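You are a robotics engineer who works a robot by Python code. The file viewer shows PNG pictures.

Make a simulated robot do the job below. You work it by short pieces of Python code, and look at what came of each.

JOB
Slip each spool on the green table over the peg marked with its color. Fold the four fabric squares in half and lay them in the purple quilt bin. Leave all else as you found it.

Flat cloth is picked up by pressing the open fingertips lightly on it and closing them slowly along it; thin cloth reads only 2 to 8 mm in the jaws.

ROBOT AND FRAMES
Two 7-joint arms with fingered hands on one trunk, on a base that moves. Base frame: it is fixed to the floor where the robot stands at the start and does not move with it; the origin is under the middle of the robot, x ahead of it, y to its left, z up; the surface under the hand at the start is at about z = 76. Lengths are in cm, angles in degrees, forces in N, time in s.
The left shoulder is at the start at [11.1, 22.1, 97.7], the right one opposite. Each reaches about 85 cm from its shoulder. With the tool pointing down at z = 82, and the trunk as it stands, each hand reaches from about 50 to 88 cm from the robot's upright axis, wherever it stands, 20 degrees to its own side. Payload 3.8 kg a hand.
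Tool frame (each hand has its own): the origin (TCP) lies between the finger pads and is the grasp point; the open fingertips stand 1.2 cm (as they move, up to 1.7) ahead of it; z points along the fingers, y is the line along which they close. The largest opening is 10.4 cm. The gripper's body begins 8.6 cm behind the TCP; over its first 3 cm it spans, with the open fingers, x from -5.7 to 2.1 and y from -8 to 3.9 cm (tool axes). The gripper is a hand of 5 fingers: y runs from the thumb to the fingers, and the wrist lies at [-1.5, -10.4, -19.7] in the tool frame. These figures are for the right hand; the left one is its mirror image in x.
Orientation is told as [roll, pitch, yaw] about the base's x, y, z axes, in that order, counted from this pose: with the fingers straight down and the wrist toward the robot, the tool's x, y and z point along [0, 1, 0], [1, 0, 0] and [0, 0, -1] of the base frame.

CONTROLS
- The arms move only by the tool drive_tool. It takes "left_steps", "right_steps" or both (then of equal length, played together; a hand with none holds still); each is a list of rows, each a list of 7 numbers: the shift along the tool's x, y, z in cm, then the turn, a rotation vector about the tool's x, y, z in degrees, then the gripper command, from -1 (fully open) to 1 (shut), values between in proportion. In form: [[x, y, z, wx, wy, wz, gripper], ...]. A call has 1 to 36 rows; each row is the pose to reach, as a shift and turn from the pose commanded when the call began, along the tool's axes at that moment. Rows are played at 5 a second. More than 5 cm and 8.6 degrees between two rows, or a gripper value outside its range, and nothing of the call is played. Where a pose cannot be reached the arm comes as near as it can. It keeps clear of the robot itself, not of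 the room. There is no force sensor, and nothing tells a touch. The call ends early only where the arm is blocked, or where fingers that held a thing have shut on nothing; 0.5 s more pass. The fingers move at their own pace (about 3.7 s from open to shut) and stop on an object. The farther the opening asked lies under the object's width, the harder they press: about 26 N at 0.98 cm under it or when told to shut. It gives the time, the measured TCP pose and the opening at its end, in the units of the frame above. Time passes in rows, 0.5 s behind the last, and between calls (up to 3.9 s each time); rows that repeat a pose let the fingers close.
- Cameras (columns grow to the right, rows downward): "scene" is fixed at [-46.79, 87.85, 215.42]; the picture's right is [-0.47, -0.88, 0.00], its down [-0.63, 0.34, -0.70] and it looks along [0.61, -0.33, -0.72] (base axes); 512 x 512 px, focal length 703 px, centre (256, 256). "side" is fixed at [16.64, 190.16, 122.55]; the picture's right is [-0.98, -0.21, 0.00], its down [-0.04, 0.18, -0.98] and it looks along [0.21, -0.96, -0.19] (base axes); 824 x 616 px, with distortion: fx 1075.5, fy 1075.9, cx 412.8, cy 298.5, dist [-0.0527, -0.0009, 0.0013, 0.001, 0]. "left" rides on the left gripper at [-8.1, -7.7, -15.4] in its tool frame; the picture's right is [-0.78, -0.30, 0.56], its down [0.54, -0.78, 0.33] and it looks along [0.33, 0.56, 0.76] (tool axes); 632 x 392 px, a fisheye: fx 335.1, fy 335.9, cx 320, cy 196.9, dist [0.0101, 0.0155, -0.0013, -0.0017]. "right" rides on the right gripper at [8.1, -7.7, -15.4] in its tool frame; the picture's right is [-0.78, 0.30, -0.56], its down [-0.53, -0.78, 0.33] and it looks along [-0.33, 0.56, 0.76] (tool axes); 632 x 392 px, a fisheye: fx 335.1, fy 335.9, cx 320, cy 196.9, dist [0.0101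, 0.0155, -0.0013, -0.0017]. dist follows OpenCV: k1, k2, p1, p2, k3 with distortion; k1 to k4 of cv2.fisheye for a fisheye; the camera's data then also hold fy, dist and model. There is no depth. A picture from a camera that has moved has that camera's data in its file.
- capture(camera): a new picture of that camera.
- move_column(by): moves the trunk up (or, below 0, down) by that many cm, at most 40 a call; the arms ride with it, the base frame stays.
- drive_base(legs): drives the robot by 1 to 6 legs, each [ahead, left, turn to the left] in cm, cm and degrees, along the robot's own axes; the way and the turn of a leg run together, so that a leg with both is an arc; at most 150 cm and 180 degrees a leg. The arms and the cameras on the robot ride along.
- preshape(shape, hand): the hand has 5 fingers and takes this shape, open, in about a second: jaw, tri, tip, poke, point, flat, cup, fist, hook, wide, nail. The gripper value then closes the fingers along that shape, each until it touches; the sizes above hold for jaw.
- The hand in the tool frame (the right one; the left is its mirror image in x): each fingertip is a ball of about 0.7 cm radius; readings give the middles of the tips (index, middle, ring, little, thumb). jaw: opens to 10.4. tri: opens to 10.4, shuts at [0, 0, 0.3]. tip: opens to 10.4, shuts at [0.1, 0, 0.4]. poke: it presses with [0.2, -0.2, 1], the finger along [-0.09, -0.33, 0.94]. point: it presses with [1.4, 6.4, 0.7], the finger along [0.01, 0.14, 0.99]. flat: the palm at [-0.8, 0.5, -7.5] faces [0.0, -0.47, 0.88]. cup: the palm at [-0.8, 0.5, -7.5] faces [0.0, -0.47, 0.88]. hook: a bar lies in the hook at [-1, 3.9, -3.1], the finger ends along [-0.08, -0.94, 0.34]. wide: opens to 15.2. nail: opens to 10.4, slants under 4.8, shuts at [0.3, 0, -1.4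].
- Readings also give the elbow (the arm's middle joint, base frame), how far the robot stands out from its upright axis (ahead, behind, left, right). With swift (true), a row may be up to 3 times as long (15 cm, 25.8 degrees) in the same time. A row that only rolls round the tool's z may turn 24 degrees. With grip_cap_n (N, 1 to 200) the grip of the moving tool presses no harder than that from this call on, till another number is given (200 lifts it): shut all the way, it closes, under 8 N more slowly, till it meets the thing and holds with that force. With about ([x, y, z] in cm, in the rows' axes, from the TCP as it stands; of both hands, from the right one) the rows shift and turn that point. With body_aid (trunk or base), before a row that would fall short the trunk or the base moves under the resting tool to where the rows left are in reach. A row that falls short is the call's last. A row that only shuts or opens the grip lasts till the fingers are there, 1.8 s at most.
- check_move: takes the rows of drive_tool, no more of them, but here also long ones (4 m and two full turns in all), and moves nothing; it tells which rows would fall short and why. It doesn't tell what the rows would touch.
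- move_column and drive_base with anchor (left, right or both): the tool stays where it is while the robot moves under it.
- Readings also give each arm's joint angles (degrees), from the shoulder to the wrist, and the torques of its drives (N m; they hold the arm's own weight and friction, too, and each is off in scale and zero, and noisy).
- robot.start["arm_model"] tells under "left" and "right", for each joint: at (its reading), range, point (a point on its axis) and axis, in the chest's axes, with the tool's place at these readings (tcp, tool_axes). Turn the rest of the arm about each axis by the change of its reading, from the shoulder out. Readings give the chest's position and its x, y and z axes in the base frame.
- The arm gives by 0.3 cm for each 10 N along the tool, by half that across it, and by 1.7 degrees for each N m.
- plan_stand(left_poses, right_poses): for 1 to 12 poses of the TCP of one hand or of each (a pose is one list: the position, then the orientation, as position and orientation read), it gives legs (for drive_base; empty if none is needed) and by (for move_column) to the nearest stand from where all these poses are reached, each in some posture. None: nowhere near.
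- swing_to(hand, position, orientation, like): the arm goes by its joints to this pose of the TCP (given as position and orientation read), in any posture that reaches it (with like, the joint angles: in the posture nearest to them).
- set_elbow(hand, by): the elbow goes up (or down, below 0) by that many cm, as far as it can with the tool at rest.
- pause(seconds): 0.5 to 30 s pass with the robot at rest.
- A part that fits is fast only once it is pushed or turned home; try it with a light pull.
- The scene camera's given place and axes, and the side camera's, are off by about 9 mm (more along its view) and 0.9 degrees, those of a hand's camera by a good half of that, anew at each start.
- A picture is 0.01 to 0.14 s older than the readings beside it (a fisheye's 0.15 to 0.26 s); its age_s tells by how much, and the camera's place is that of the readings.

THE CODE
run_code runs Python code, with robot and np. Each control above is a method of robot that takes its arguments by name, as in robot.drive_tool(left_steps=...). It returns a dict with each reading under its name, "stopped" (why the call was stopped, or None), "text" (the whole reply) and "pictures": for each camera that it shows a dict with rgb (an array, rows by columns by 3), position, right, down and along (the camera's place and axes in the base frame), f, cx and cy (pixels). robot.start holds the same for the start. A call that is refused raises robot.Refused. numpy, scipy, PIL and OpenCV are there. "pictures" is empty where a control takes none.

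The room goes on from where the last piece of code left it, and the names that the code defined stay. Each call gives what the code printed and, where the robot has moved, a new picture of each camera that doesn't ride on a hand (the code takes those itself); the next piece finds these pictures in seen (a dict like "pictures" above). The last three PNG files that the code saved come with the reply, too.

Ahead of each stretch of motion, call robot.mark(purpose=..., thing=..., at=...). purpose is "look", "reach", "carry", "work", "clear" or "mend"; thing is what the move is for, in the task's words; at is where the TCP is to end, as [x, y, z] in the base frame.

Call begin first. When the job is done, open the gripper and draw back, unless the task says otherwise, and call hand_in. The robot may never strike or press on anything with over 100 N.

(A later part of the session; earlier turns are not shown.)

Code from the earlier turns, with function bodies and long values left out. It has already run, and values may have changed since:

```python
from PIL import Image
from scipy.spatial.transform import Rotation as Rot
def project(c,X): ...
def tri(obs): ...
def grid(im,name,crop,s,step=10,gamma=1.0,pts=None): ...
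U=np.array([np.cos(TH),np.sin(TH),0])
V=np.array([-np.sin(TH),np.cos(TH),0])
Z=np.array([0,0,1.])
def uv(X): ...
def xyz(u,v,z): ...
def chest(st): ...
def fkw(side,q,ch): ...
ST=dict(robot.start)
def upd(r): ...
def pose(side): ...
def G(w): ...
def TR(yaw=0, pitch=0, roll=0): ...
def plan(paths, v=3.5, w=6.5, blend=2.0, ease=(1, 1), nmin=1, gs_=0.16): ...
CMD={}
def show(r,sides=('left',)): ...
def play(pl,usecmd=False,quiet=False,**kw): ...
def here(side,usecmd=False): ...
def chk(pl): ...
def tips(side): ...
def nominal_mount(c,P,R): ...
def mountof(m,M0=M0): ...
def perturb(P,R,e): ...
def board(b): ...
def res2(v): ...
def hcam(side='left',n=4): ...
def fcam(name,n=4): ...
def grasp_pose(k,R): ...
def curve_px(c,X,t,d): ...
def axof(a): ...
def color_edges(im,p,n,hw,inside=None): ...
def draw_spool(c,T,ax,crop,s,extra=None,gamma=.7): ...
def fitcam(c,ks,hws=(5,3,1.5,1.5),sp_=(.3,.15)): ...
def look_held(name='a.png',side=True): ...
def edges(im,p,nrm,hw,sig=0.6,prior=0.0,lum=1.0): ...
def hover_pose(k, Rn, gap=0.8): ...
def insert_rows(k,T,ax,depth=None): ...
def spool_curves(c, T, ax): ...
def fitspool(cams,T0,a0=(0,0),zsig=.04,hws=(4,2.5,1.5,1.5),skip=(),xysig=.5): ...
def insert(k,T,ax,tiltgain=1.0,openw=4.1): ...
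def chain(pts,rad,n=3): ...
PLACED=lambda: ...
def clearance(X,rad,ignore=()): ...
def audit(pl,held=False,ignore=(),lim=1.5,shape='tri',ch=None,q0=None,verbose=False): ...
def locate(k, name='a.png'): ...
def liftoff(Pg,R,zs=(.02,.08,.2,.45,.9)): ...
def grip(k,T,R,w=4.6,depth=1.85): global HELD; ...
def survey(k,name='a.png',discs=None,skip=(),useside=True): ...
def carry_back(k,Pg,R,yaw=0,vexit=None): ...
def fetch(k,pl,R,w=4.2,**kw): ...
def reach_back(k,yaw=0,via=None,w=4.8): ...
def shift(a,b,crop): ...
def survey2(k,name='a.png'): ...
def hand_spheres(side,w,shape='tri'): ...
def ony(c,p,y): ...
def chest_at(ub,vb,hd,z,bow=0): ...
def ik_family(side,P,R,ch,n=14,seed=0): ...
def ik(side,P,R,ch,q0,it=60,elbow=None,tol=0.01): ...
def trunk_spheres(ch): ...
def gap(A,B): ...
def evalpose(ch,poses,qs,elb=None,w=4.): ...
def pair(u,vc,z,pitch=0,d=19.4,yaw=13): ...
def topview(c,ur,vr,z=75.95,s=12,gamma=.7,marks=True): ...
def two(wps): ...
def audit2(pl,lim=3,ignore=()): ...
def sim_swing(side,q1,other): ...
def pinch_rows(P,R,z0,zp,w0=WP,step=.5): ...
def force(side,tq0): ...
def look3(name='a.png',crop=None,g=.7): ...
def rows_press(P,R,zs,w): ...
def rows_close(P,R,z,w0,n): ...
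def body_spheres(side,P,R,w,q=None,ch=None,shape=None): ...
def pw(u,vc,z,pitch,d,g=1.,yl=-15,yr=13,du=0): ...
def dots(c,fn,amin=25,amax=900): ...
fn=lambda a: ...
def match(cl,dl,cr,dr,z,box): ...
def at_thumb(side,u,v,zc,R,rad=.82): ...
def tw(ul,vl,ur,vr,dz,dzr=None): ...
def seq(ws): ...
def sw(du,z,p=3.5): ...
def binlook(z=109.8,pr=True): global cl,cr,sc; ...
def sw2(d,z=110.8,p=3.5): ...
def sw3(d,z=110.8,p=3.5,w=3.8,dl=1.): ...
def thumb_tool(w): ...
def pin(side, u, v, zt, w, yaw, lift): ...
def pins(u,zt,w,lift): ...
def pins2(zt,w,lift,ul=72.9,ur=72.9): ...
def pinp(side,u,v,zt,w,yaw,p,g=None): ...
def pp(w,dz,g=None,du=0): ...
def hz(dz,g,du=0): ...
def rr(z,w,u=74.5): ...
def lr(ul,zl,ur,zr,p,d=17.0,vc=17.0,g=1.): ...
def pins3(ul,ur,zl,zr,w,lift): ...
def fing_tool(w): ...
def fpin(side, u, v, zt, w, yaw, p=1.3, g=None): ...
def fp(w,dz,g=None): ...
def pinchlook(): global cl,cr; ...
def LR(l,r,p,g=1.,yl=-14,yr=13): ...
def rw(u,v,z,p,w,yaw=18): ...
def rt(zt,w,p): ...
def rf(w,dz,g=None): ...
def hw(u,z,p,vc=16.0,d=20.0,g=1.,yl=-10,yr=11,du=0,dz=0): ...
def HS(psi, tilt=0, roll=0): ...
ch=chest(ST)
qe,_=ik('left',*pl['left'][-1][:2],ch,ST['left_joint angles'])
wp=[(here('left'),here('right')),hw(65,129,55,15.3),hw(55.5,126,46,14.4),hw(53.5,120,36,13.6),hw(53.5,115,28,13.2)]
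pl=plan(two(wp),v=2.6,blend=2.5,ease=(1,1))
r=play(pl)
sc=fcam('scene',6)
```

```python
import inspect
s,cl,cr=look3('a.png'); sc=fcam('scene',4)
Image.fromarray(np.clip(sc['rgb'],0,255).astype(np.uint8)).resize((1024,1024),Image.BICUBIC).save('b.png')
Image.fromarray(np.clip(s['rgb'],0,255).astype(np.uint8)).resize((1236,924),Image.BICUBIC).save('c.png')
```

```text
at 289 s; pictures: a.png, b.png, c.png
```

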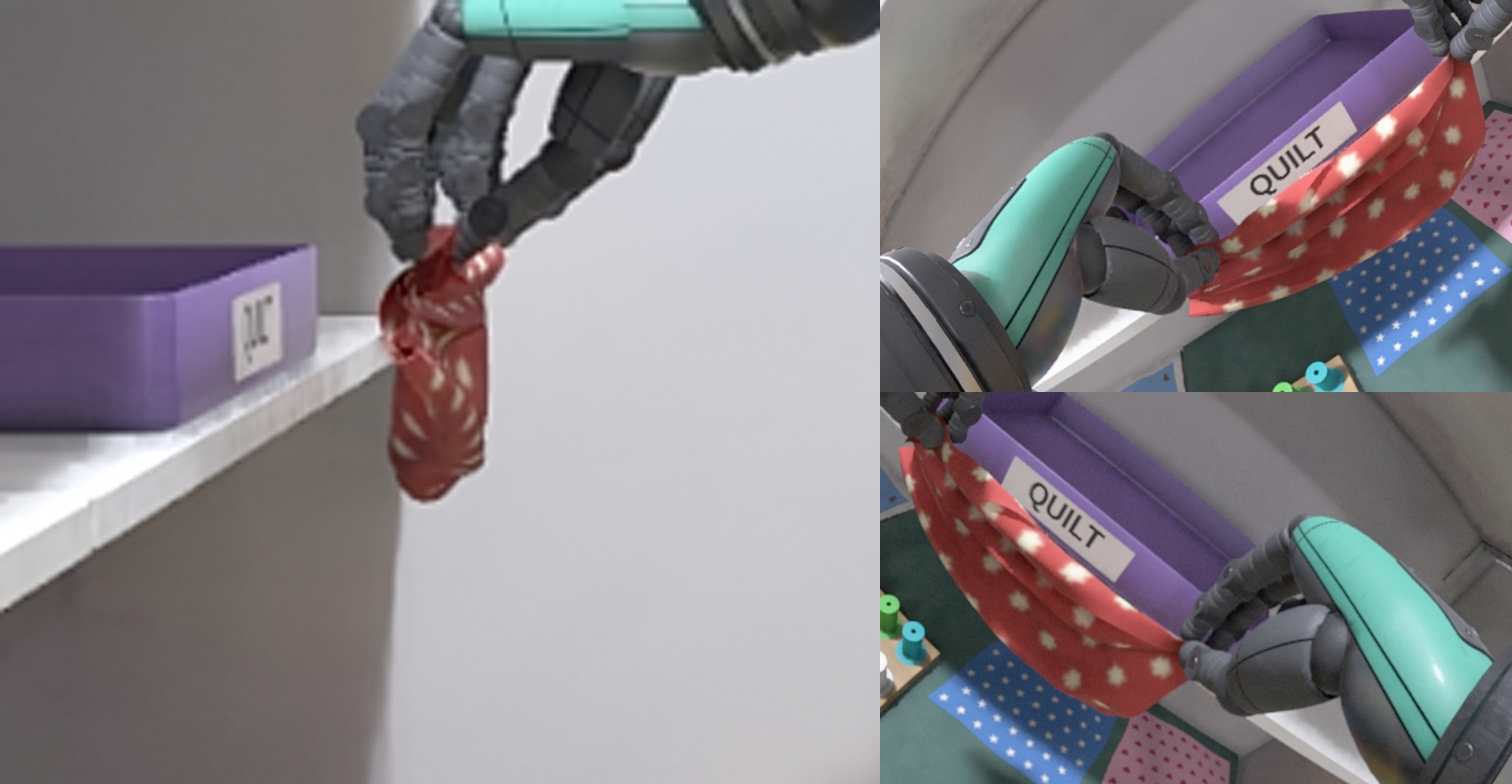

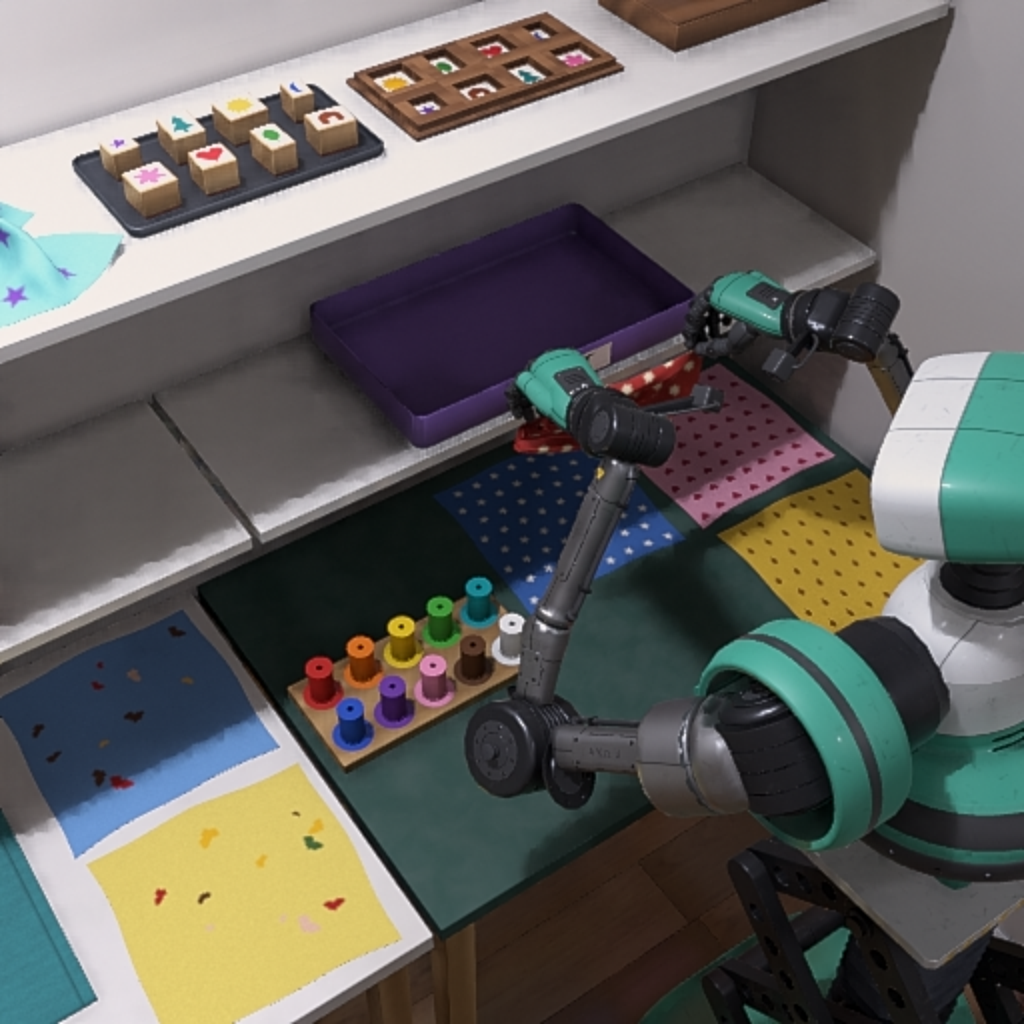

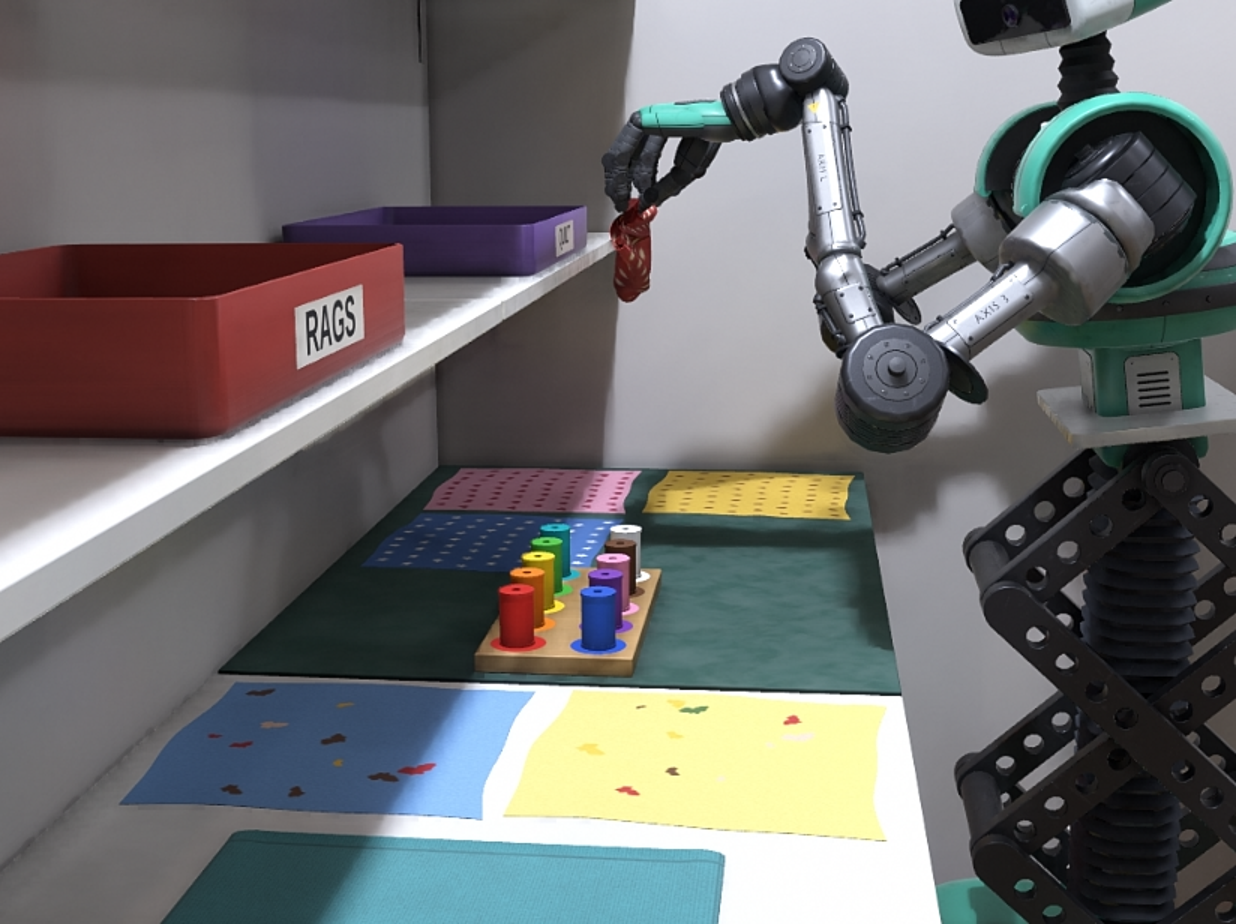

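```python
robot.mark(purpose='mend',thing='red fabric square',at=list(xyz(49,24,112)))
L0=here('left',True)
pl=plan({'left':[L0,(L0[0]-0.3*Z,L0[1],G(3.0)),(xyz(52,24.5,116),TR(-12,30),G(5.0)),(xyz(49,24,113),TR(-22,34),G(5.5))]},v=[.12,1.2,1.5],w=4)
audit2(pl)
r=play(pl,usecmd=True)
r=upd(robot.pause(seconds=1.0))
s,cl,cr=look3('a.png',crop=(330,110,550,400)) if False else (fcam('side',3),hcam('left',3),hcam('right',3))
a=grid(s['rgb'],None,(360,110,500,372),3,gamma=.7,step=0)[:784]
b=np.vstack([grid(cl['rgb'],None,(0,0,632,392),1,gamma=.7,step=0),grid(cr['rgb'],None,(0,0,632,392),1,gamma=.7,step=0)])
Image.fromarray(np.hstack([a,b])).save('a.png')
print(ST['right_grip_width'])
```

```text
10 rows; ik err 0.3 {}
   left q min [ 37.  25. -20. 131.  24. -99.  20.] max [ 54.  29.  -7. 142.  36. -88.  29.] elbow end [22. 47. 95.]
t 291.5 stopped: None
  left uvz [ 48.98  23.98 113.01] ori [0.0, -33.9, -16.0] w 5.47 elbow [21.9 47.1 95.4] q [36.2, 29.5, -6.7, 143.1, 35.3, -87.2, 20.5]
0.27
at 293 s; pictures: scene, side, a.png
```

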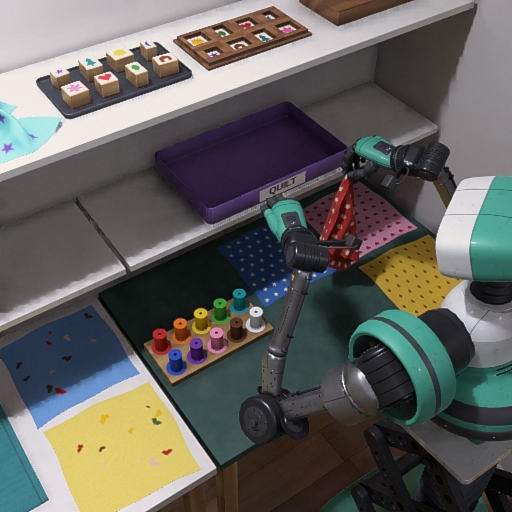

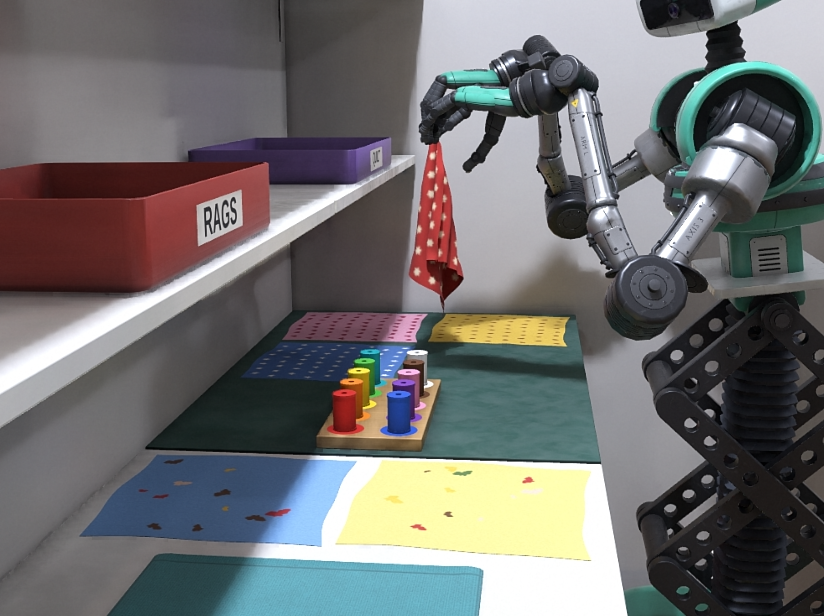

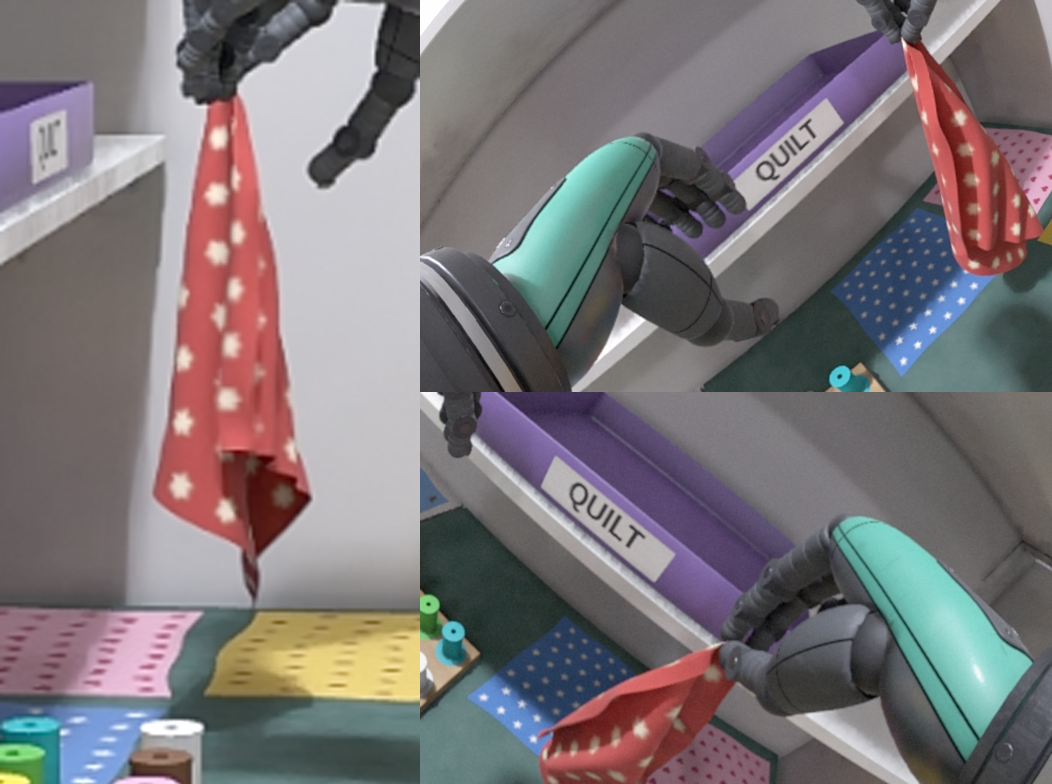

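```python
s,cl,cr,sc=fcam('side',8),hcam('left',8),hcam('right',8),fcam('scene',8)
a=grid(s['rgb'],None,(400,135,475,320),5,gamma=.7,step=10)
b=grid(sc['rgb'],None,(305,170,375,275),9,gamma=.7,step=10)[:925]
Image.fromarray(np.hstack([a,b])).save('a.png')
grid(cl['rgb'],'b.png',(460,20,632,300),4,gamma=.7)
grid(cr['rgb'],'c.png',(100,230,330,392),5,gamma=.7)
```

```text
at 296 s; pictures: a.png, b.png, c.png
```

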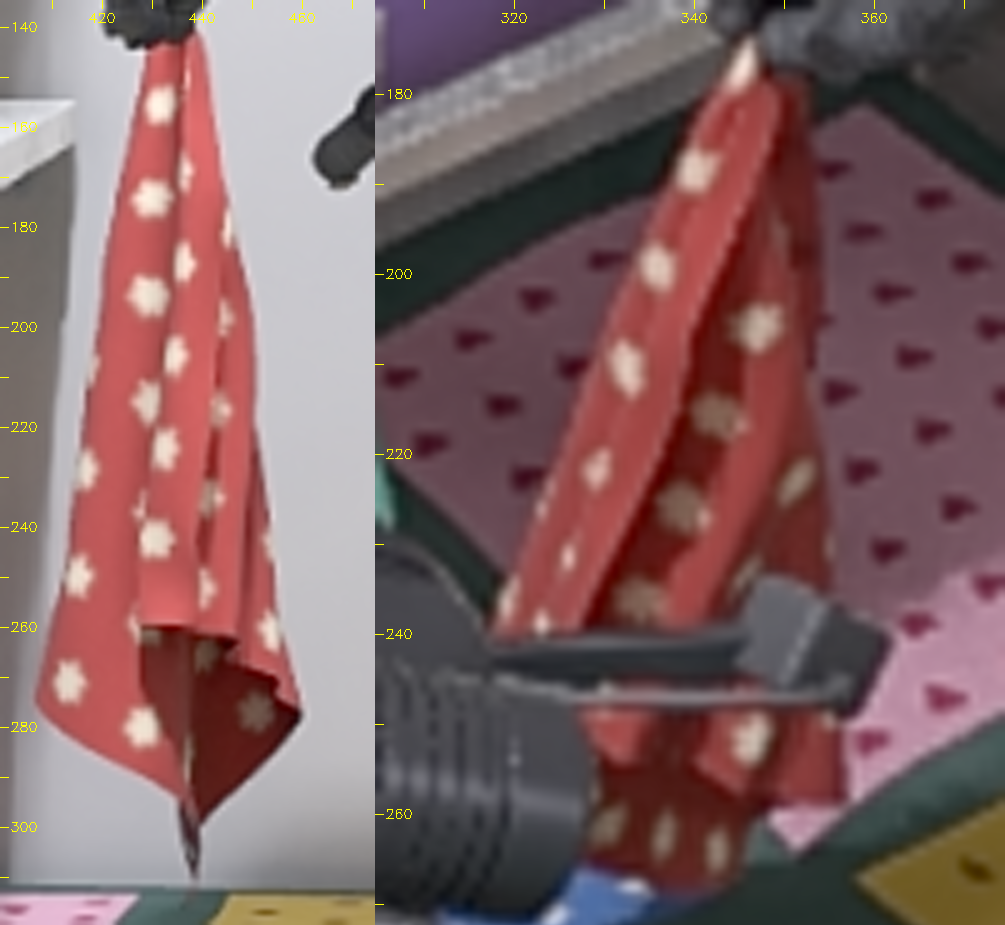

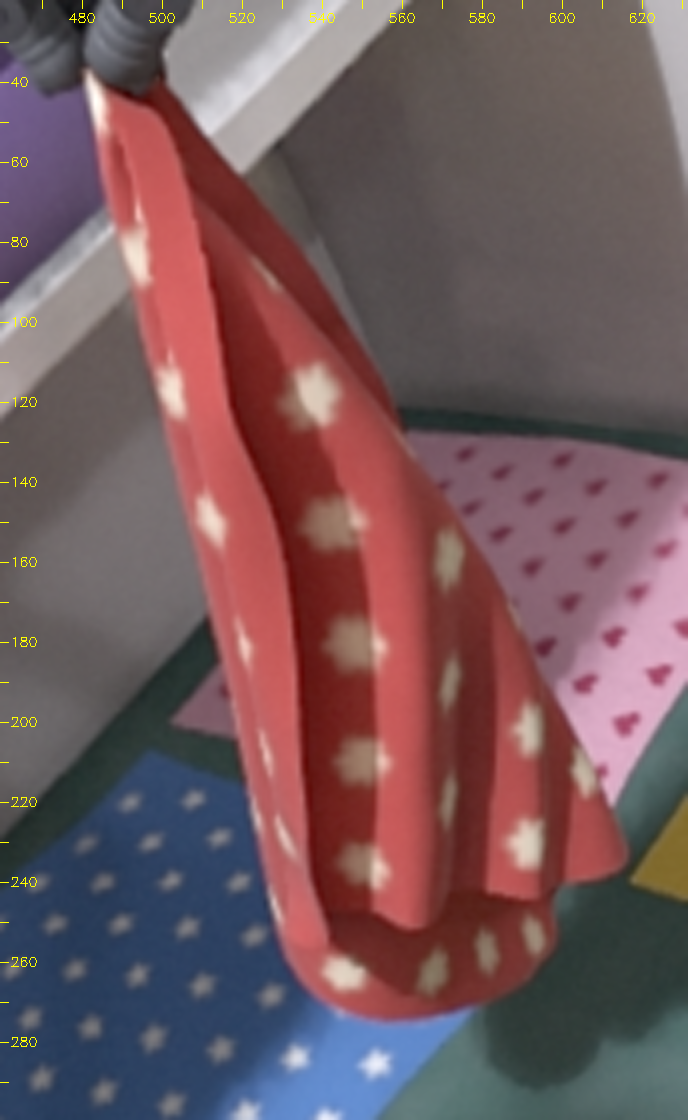

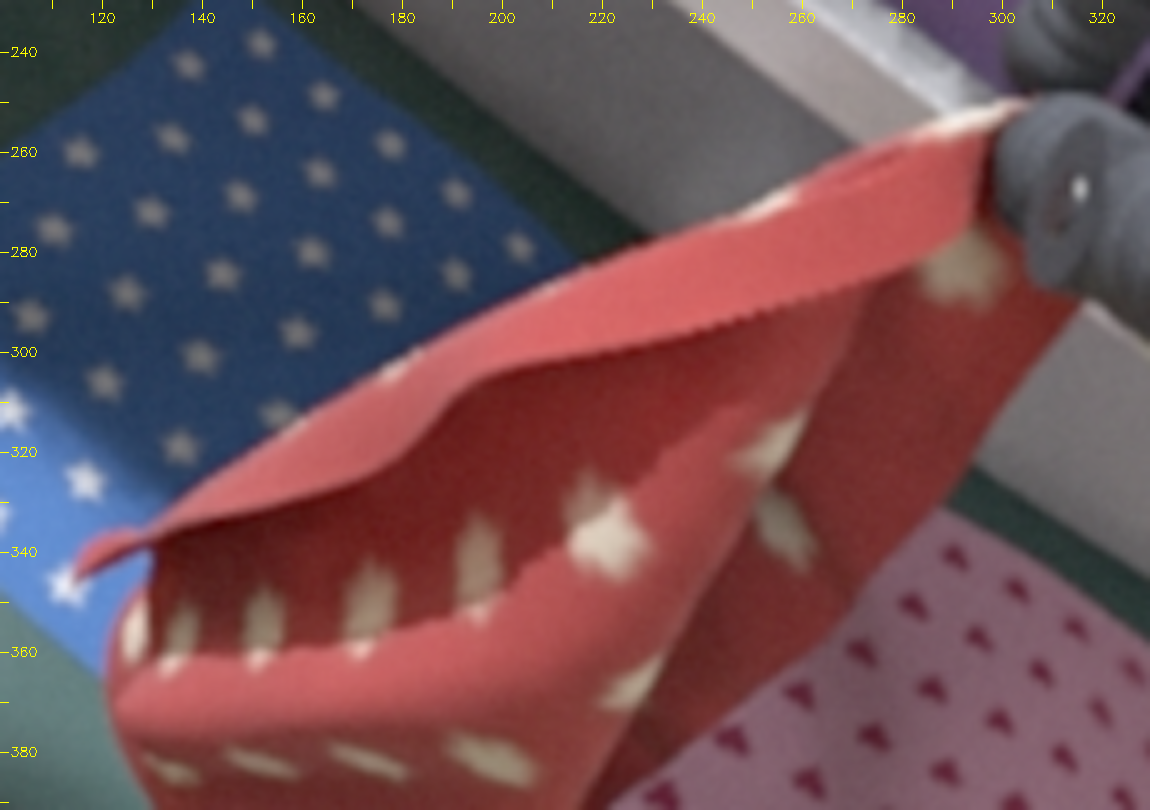

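```python
def T(*obs):
    X,e=tri([(c,np.array(p,float)) for c,p in obs]); return uv(X).round(2),[list(x) for x in e]
print('D lr',T((cl,(541,256)),(cr,(114,347))))
print('D l,s438',T((cl,(541,256)),(s,(438,259.5))))
print('D l,s427',T((cl,(541,256)),(s,(427.5,259.5))))
print('D r,s438',T((cr,(114,347)),(s,(438,259.5))))
print('D r,s427',T((cr,(114,347)),(s,(427.5,259.5))))
for nm,a,b,c in [('P1a',(538,118),(222,338),(445,180)),('P1b',(542,150),(195,344),(444,198)),('P1c',(547,180),(173,351),(443,216)),('P1d',(550,210),(152,355),(441,234)),('P1e',(551,236),(135,357),(440,253))]:
    print(nm,T((cl,a),(cr,b)),T((cl,a),(s,c)))
for nm,a,c in [('f3',(520,181),(434,205)),('f4',(526,207),(432,224)),('f5',(531,228),(431,242)),('f3b',(520,181),(436,186)),('f4b',(526,207),(434,205)),('f5b',(531,228),(432,224)),('l1',(494,85),(431,155)),('l2',(502,118),(430,174)),('l3',(512,150),(429,194)),('r1',(565,251),(446,262)),('r2',(594,244),(454,271)),('r3',(616,235),(460,277))]:
    print(nm,T((cl,a),(s,c)))
print(uv(cl['position']),uv(cr['position']))
```

```text
D lr (array([51.86,  9.6 , 94.69]), [[np.float64(0.3), np.float64(0.0)], [np.float64(0.0), np.float64(-0.4)]])
D l,s438 (array([52.43,  9.27, 93.95]), [[np.float64(0.1), np.float64(0.2)], [np.float64(-0.1), np.float64(-0.1)]])
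D l,s427 (array([53.7 ,  8.81, 93.43]), [[np.float64(-4.6), np.float64(-4.3)], [np.float64(3.2), np.float64(2.5)]])
D r,s438 (array([52.28,  9.63, 93.94]), [[np.float64(0.7), np.float64(-1.0)], [np.float64(0.6), np.float64(0.3)]])
D r,s427 (array([53.3 ,  9.7 , 93.61]), [[np.float64(5.3), np.float64(-7.9)], [np.float64(5.0), np.float64(2.2)]])
P1a (array([ 51.43,   3.91, 106.96]), [[np.float64(0.6), np.float64(0.0)], [np.float64(-0.0), np.float64(-0.8)]]) (array([ 51.68,   3.74, 106.81]), [[np.float64(-0.0), np.float64(0.1)], [np.float64(-0.0), np.float64(-0.0)]])
P1b (array([ 51.63,   4.81, 104.17]), [[np.float64(0.7), np.float64(0.1)], [np.float64(0.0), np.float64(-1.0)]]) (array([ 51.85,   4.65, 103.9 ]), [[np.float64(0.8), np.float64(0.9)], [np.float64(-0.4), np.float64(-0.5)]])
P1c (array([ 51.73,   5.57, 101.26]), [[np.float64(0.6), np.float64(0.1)], [np.float64(0.0), np.float64(-0.8)]]) (array([ 51.98,   5.37, 100.91]), [[np.float64(0.9), np.float64(0.9)], [np.float64(-0.5), np.float64(-0.5)]])
P1d (array([51.82,  6.55, 98.27]), [[np.float64(0.2), np.float64(0.0)], [np.float64(-0.0), np.float64(-0.2)]]) (array([52.17,  6.3 , 97.86]), [[np.float64(0.1), np.float64(0.1)], [np.float64(-0.1), np.float64(-0.1)]])
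P1e (array([51.94,  7.55, 95.49]), [[np.float64(-0.2), np.float64(-0.0)], [np.float64(-0.0), np.float64(0.2)]]) (array([52.34,  7.19, 94.78]), [[np.float64(0.6), np.float64(0.7)], [np.float64(-0.5), np.float64(-0.4)]])
f3 (array([ 53.11,   7.64, 102.81]), [[np.float64(-1.4), np.float64(-1.2)], [np.float64(0.6), np.float64(0.8)]])
f4 (array([53.44,  8.03, 99.67]), [[np.float64(-1.0), np.float64(-0.9)], [np.float64(0.5), np.float64(0.6)]])
f5 (array([53.66,  8.31, 96.73]), [[np.float64(-0.2), np.float64(-0.1)], [np.float64(0.1), np.float64(0.1)]])
f3b (array([ 51.93,   8.93, 105.3 ]), [[np.float64(-11.0), np.float64(-10.4)], [np.float64(4.9), np.float64(5.7)]])
f4b (array([ 52.26,   9.26, 102.3 ]), [[np.float64(-9.4), np.float64(-8.8)], [np.float64(4.8), np.float64(4.9)]])
f5b (array([52.68,  9.37, 99.29]), [[np.float64(-7.5), np.float64(-7.0)], [np.float64(4.3), np.float64(3.9)]])
l1 (array([ 53.93,   4.71, 111.01]), [[np.float64(-1.0), np.float64(-1.0)], [np.float64(0.3), np.float64(0.6)]])
l2 (array([ 54.09,   5.52, 107.98]), [[np.float64(0.1), np.float64(0.2)], [np.float64(-0.1), np.float64(-0.1)]])
l3 (array([ 54.26,   6.02, 104.68]), [[np.float64(0.5), np.float64(0.6)], [np.float64(-0.3), np.float64(-0.3)]])
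r1 (array([51.15,  7.12, 93.11]), [[np.float64(-0.8), np.float64(-0.7)], [np.float64(0.5), np.float64(0.4)]])
r2 (array([50.03,  3.77, 91.01]), [[np.float64(-0.8), np.float64(-0.6)], [np.float64(0.6), np.float64(0.3)]])
r3 (array([49.19,  0.66, 89.42]), [[np.float64(-0.8), np.float64(-0.6)], [np.float64(0.6), np.float64(0.3)]])
[ 31.73474164  22.22343008 121.49266425] [ 39.03040603   7.71353627 124.64682626]
at 296 s; pictures: none, as the robot has not moved
```

```python
def hsp(u,v,z,w,psi,tilt,g=None):
    R=HS(psi,tilt); return (xyz(u,v,z)-R@thumb_tool(w),R,G(w) if g is None else g)
print(uv(HS(-60,30)[:,2]),uv(HS(-60,-30)[:,2]))
for psi in (-50,-60,-70):
  for tilt in (0,20,35):
    print('psi',psi,'tilt',tilt)
    pl=plan({'left':[here('left',True),hsp(48.5,9.5,96.5,3.5,psi,tilt),hsp(52.6,8.2,96.5,3.5,psi,tilt)]},v=[3,1],w=7)
    audit2(pl,4); print('   ',chk(pl)[:200])
```

```text
[ 0.4330127 -0.75      -0.5      ] [ 0.4330127 -0.75       0.5      ]
psi -50 tilt 0
19 rows; ik err 0.9 {}
   left q min [-19. -22. -17. 118.  11. -86.  22.] max [ 34.  28.  -6. 143.  34. -16.  55.] elbow end [ 1. 22. 90.]
    left hand would fall short: row 2, 3, 4, 5, 6, 7 (row 2: joint 4 at its end (1 is at the shoulder); short by 0.7 cm and 3.0 degrees; another posture of the arm reaches the last pose; with body_aid the
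psi -50 tilt 20
17 rows; ik err 0.8 {}
   left q min [-12. -22. -22. 124. -17. -86.  22.] max [ 34.  28.  -7. 143.  33. -43.  68.] elbow end [ 4. 21. 90.]
    left hand would fall short: row 3, 4, 5, 6 (row 3: joint 4 at its end (1 is at the shoulder); short by 1.8 cm and 7.0 degrees; another posture of the arm reaches the last pose; with body_aid the robot
psi -50 tilt 35
16 rows; ik err 0.6 {}
   left q min [  3. -11. -29. 124. -25. -87.  23.] max [ 35.  28.  -8. 143.  32. -68.  78.] elbow end [10. 26. 88.]
    left hand would fall short: row 3 (row 3: joint 4 at its end (1 is at the shoulder); short by 1.0 cm and 3.0 degrees; another posture of the arm reaches the last pose; with body_aid the robot looks fo
psi -60 tilt 0
19 rows; ik err 0.3 {}
   left q min [-12. -14. -14. 117.  22. -86.  22.] max [ 34.  28.  -5. 143.  34. -24.  45.] elbow end [ 4. 25. 88.]
    every row is in reach
psi -60 tilt 20
17 rows; ik err 0.3 {}
   left q min [ -5. -12. -18. 123.   1. -86.  22.] max [ 34.  28.  -7. 143.  33. -48.  63.] elbow end [ 7. 26. 88.]
    every row is in reach
psi -60 tilt 35
16 rows; ik err 0.2 {}
   left q min [  7.  -5. -24. 123.  -8. -87.  23.] max [ 35.  28.  -8. 143.  33. -68.  71.] elbow end [12. 30. 88.]
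    every row is in reach
psi -70 tilt 0
19 rows; ik err 0.0 {}
   left q min [ -6.  -7. -11. 113.  31. -86.  22.] max [ 34.  28.  -5. 143.  48. -31.  39.] elbow end [ 7. 29. 87.]
    every row is in reach
psi -70 tilt 20
17 rows; ik err 0.0 {}
   left q min [  0.  -6. -14. 120.  19. -86.  22.] max [ 34.  28.  -7. 143.  34. -51.  55.] elbow end [10. 29. 87.]
    every row is in reach
psi -70 tilt 35
15 rows; ik err 0.0 {}
   left q min [ 10.  -1. -20. 121.   8. -87.  23.] max [ 35.  28.  -8. 143.  33. -67.  62.] elbow end [14. 31. 88.]
    every row is in reach
at 296 s; pictures: scene, side
```

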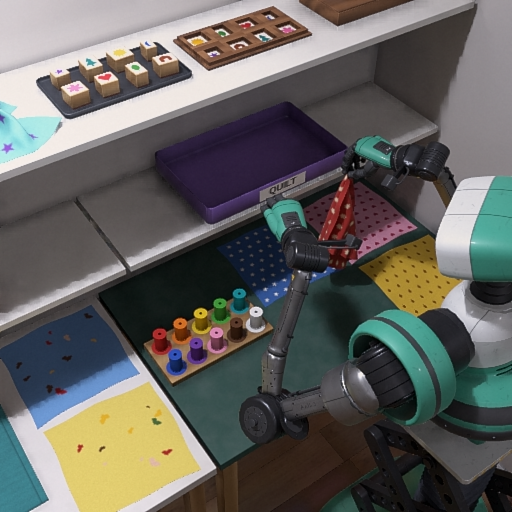

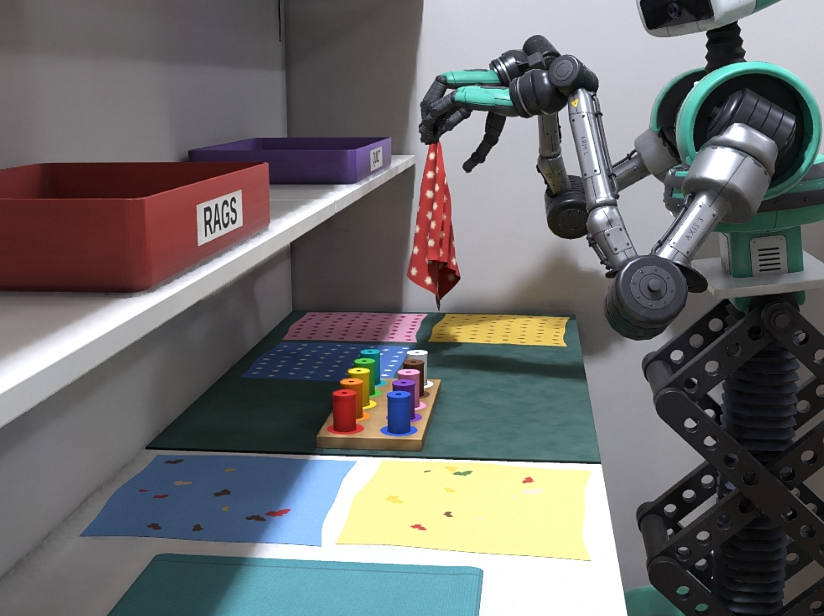

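```python
robot.mark(purpose='mend',thing='red fabric square',at=list(hsp(49.8,9.7,96.8,3.2,-66,22)[0]))
pl=plan({'left':[here('left',True),hsp(47.0,15,102.0,3.8,-55,35),hsp(48.3,11.3,97.5,3.2,-66,22),hsp(49.8,9.7,96.8,3.2,-66,22)]},v=[3,2.2,1.0],w=7)
audit2(pl,4); print(chk(pl)[:300])
r=play(pl,usecmd=True)
def airlook():
    global s,cl,cr
    s,cl,cr=fcam('side',4),hcam('left',4),hcam('right',4)
    Image.fromarray(np.vstack([grid(cl['rgb'],None,(0,0,632,392),1.5,gamma=.7,step=0),grid(cr['rgb'],None,(0,0,632,392),1.5,gamma=.7,step=0)])).save('a.png')
    tp=tips('left'); 
    for c,nm in ((cl,'b.png'),(cr,'c.png')):
        p=project(c,tp[[0,1,4]]); m=p.mean(0).astype(int); x0=int(np.clip(m[0]-100,0,432)); y0=int(np.clip(m[1]-80,0,232))
        grid(c['rgb'],nm,(x0,y0,x0+200,y0+160),5,gamma=.7,pts=p)
    print(uv(tp).round(2))
airlook()
```

```text
17 rows; ik err 0.8 {}
   left q min [ -3. -13. -17. 129. -11. -90.  23.] max [ 35.  28.  -7. 143.  33. -54.  59.] elbow end [ 6. 27. 88.]
left hand would fall short: row 3, 4, 5, 6, 7, 8 (row 3: joint 4 at its end (1 is at the shoulder); short by 0.7 cm and 3.0 degrees; another posture of the arm reaches the last pose; with body_aid the robot looks for a place from which the rows are in reach)
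time_s: 297.4
left_position: [46.61, 27.65, 110.96]
left_orientation: [-13.9, -31.7, -1.4]
left_grip_width: 5.03
left_shape: jaw
left_fingertips: [[-0.43, 3.19, 0.44], [1.17, 3.2, 0.34], [2.74, 3.25, 0.0], [4.13, 3.5, -1.09], [0.0, -3.39, 0.28]]
left_joint angles: [32.2, 24.7, -9.4, 143.6, 26.6, -87.8, 31.6]
left_joint torques: [12.82, 2.02, 2.28, 4.03, -0.23, 1.12, -0.01]
left_elbow: [16.1, 46.7, 93.38]
left hand out of reach, approached as far as the arm can: row 3 (row 3: joint 4 at its end (1 is at the shoulder); short by 0.7 cm and 3.0 degrees)
right_position: [52.77, 8.74, 115.11]
right_
t 297.4 stopped: None
  left uvz [ 49.24  22.63 110.96] ori [-13.9, -31.7, -1.4] w 5.03 elbow [20.9 44.8 93.4] q [32.2, 24.7, -9.4, 143.6, 26.6, -87.8, 31.6]
[[ 52.04  21.74 112.36]
 [ 52.4   23.28 112.12]
 [ 52.67  24.86 112.11]
 [ 52.71  26.48 112.86]
 [ 46.52  22.91 108.95]]
at 298 s; pictures: scene, side, a.png, b.png, c.png
```

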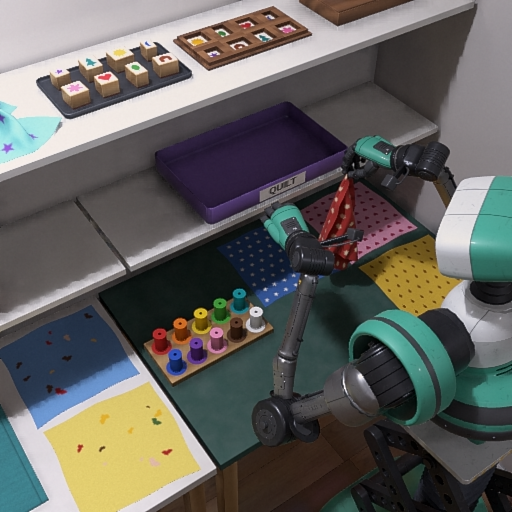

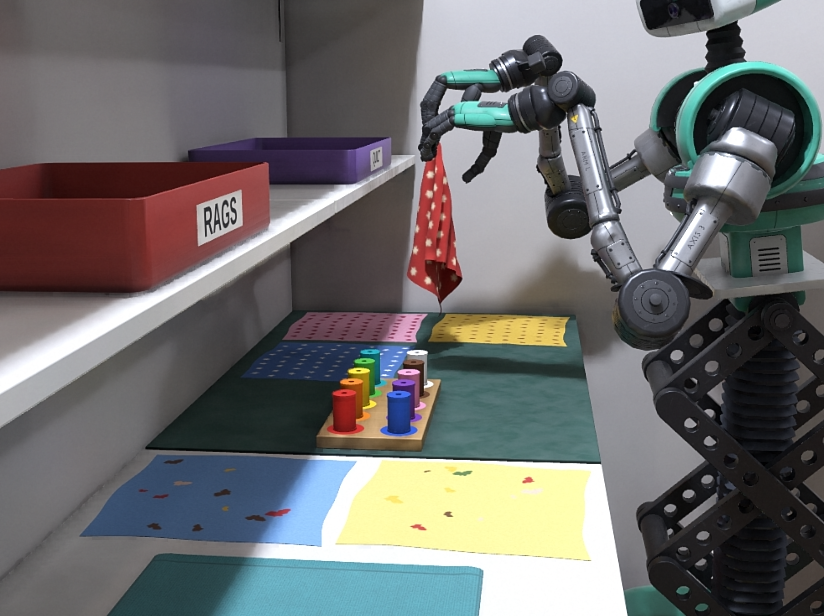

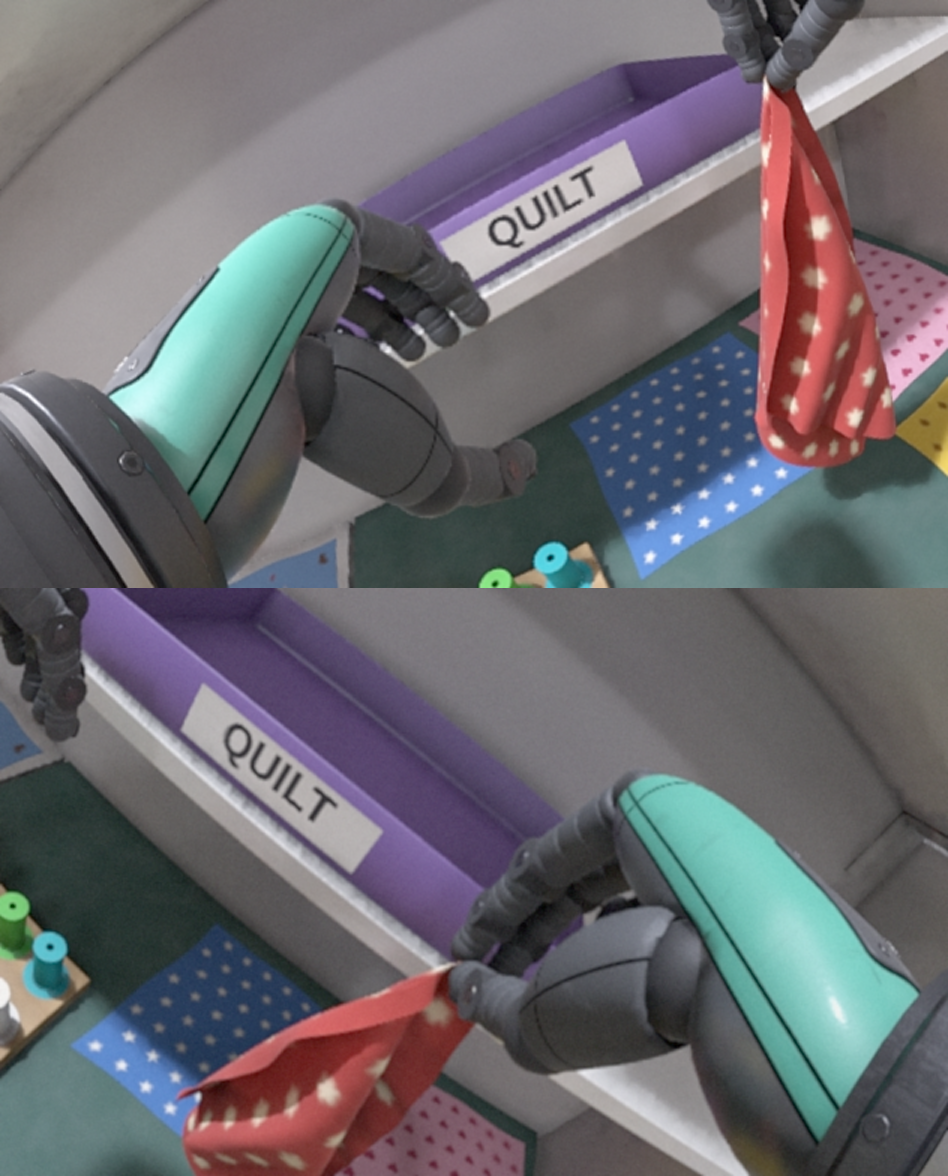

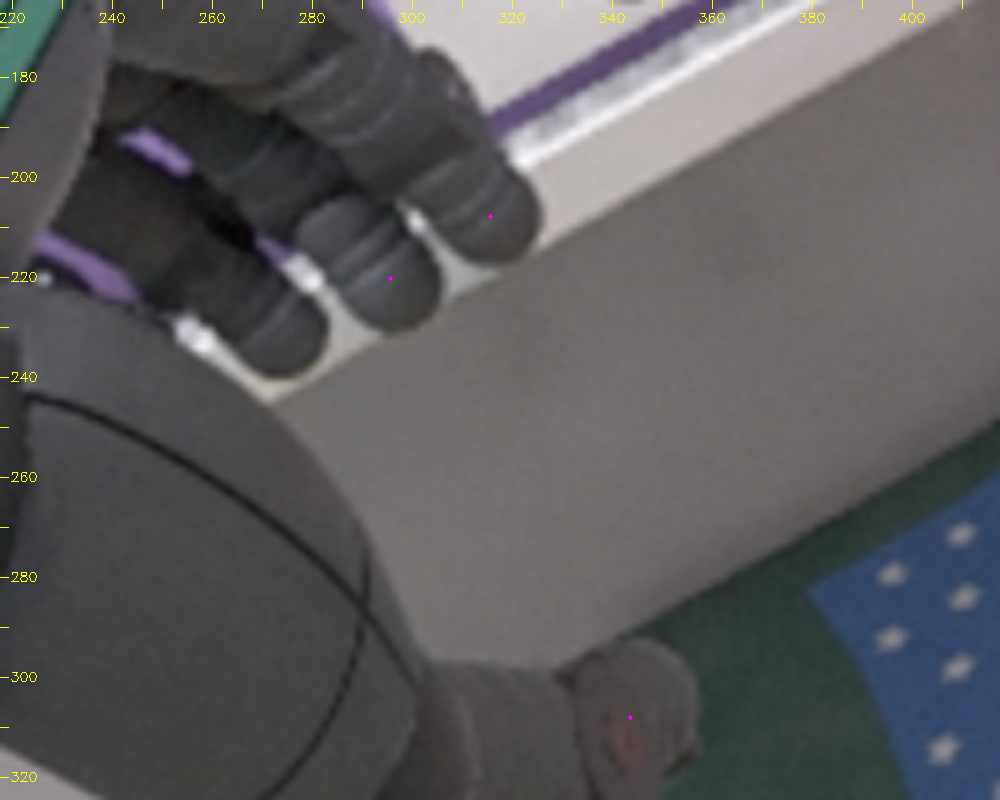

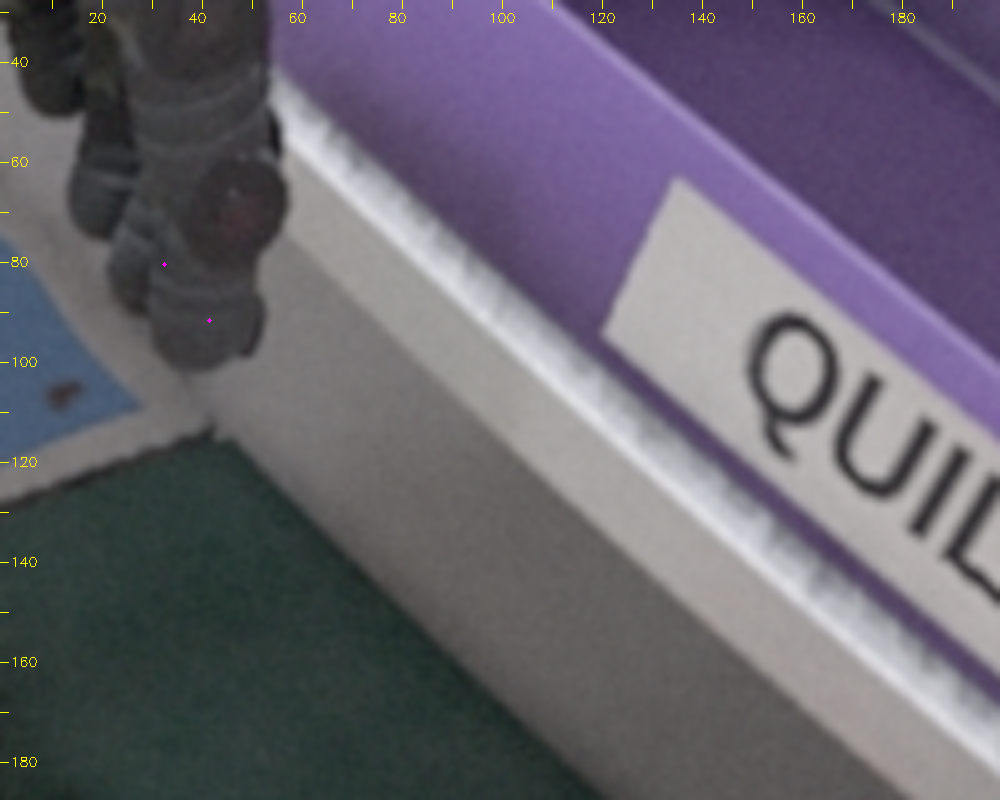

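```python
def go(pl,usecmd=True,lim=3,**kw):
    audit2(pl,lim); t=chk(pl)
    if 'every row is in reach' not in t: print('NOT PLAYED:',t[:400]); return None
    return play(pl,usecmd=usecmd,**kw)
CMD['left']=pose('left')
pl=plan({'left':[here('left'),hsp(49.3,17.5,102.0,3.8,-68,42),hsp(48.8,11.8,97.6,3.2,-68,22),hsp(49.8,9.7,96.8,3.2,-67,22)]},v=[3,2.2,1.0],w=7)
r=go(pl,lim=4)
if r: airlook()
```

```text
14 rows; ik err 0.0 {}
   left q min [  1.  -2. -16. 129.  13. -89.  34.] max [ 31.  23. -10. 143.  26. -53.  61.] elbow end [ 7. 31. 87.]
t 300.8 stopped: None
  left uvz [51.83 10.82 96.96] ori [-68.4, -0.2, 28.9] w 3.14 elbow [ 9.5 38.5 87.5] q [6.7, 12.8, -22.3, 128.8, 10.2, -49.8, 79.7]
[[54.15 11.17 97.37]
 [53.97 11.83 95.79]
 [53.53 12.7  94.4 ]
 [53.13 14.33 93.35]
 [49.78  9.6  96.82]]
at 301 s; pictures: scene, side, a.png, b.png, c.png
```

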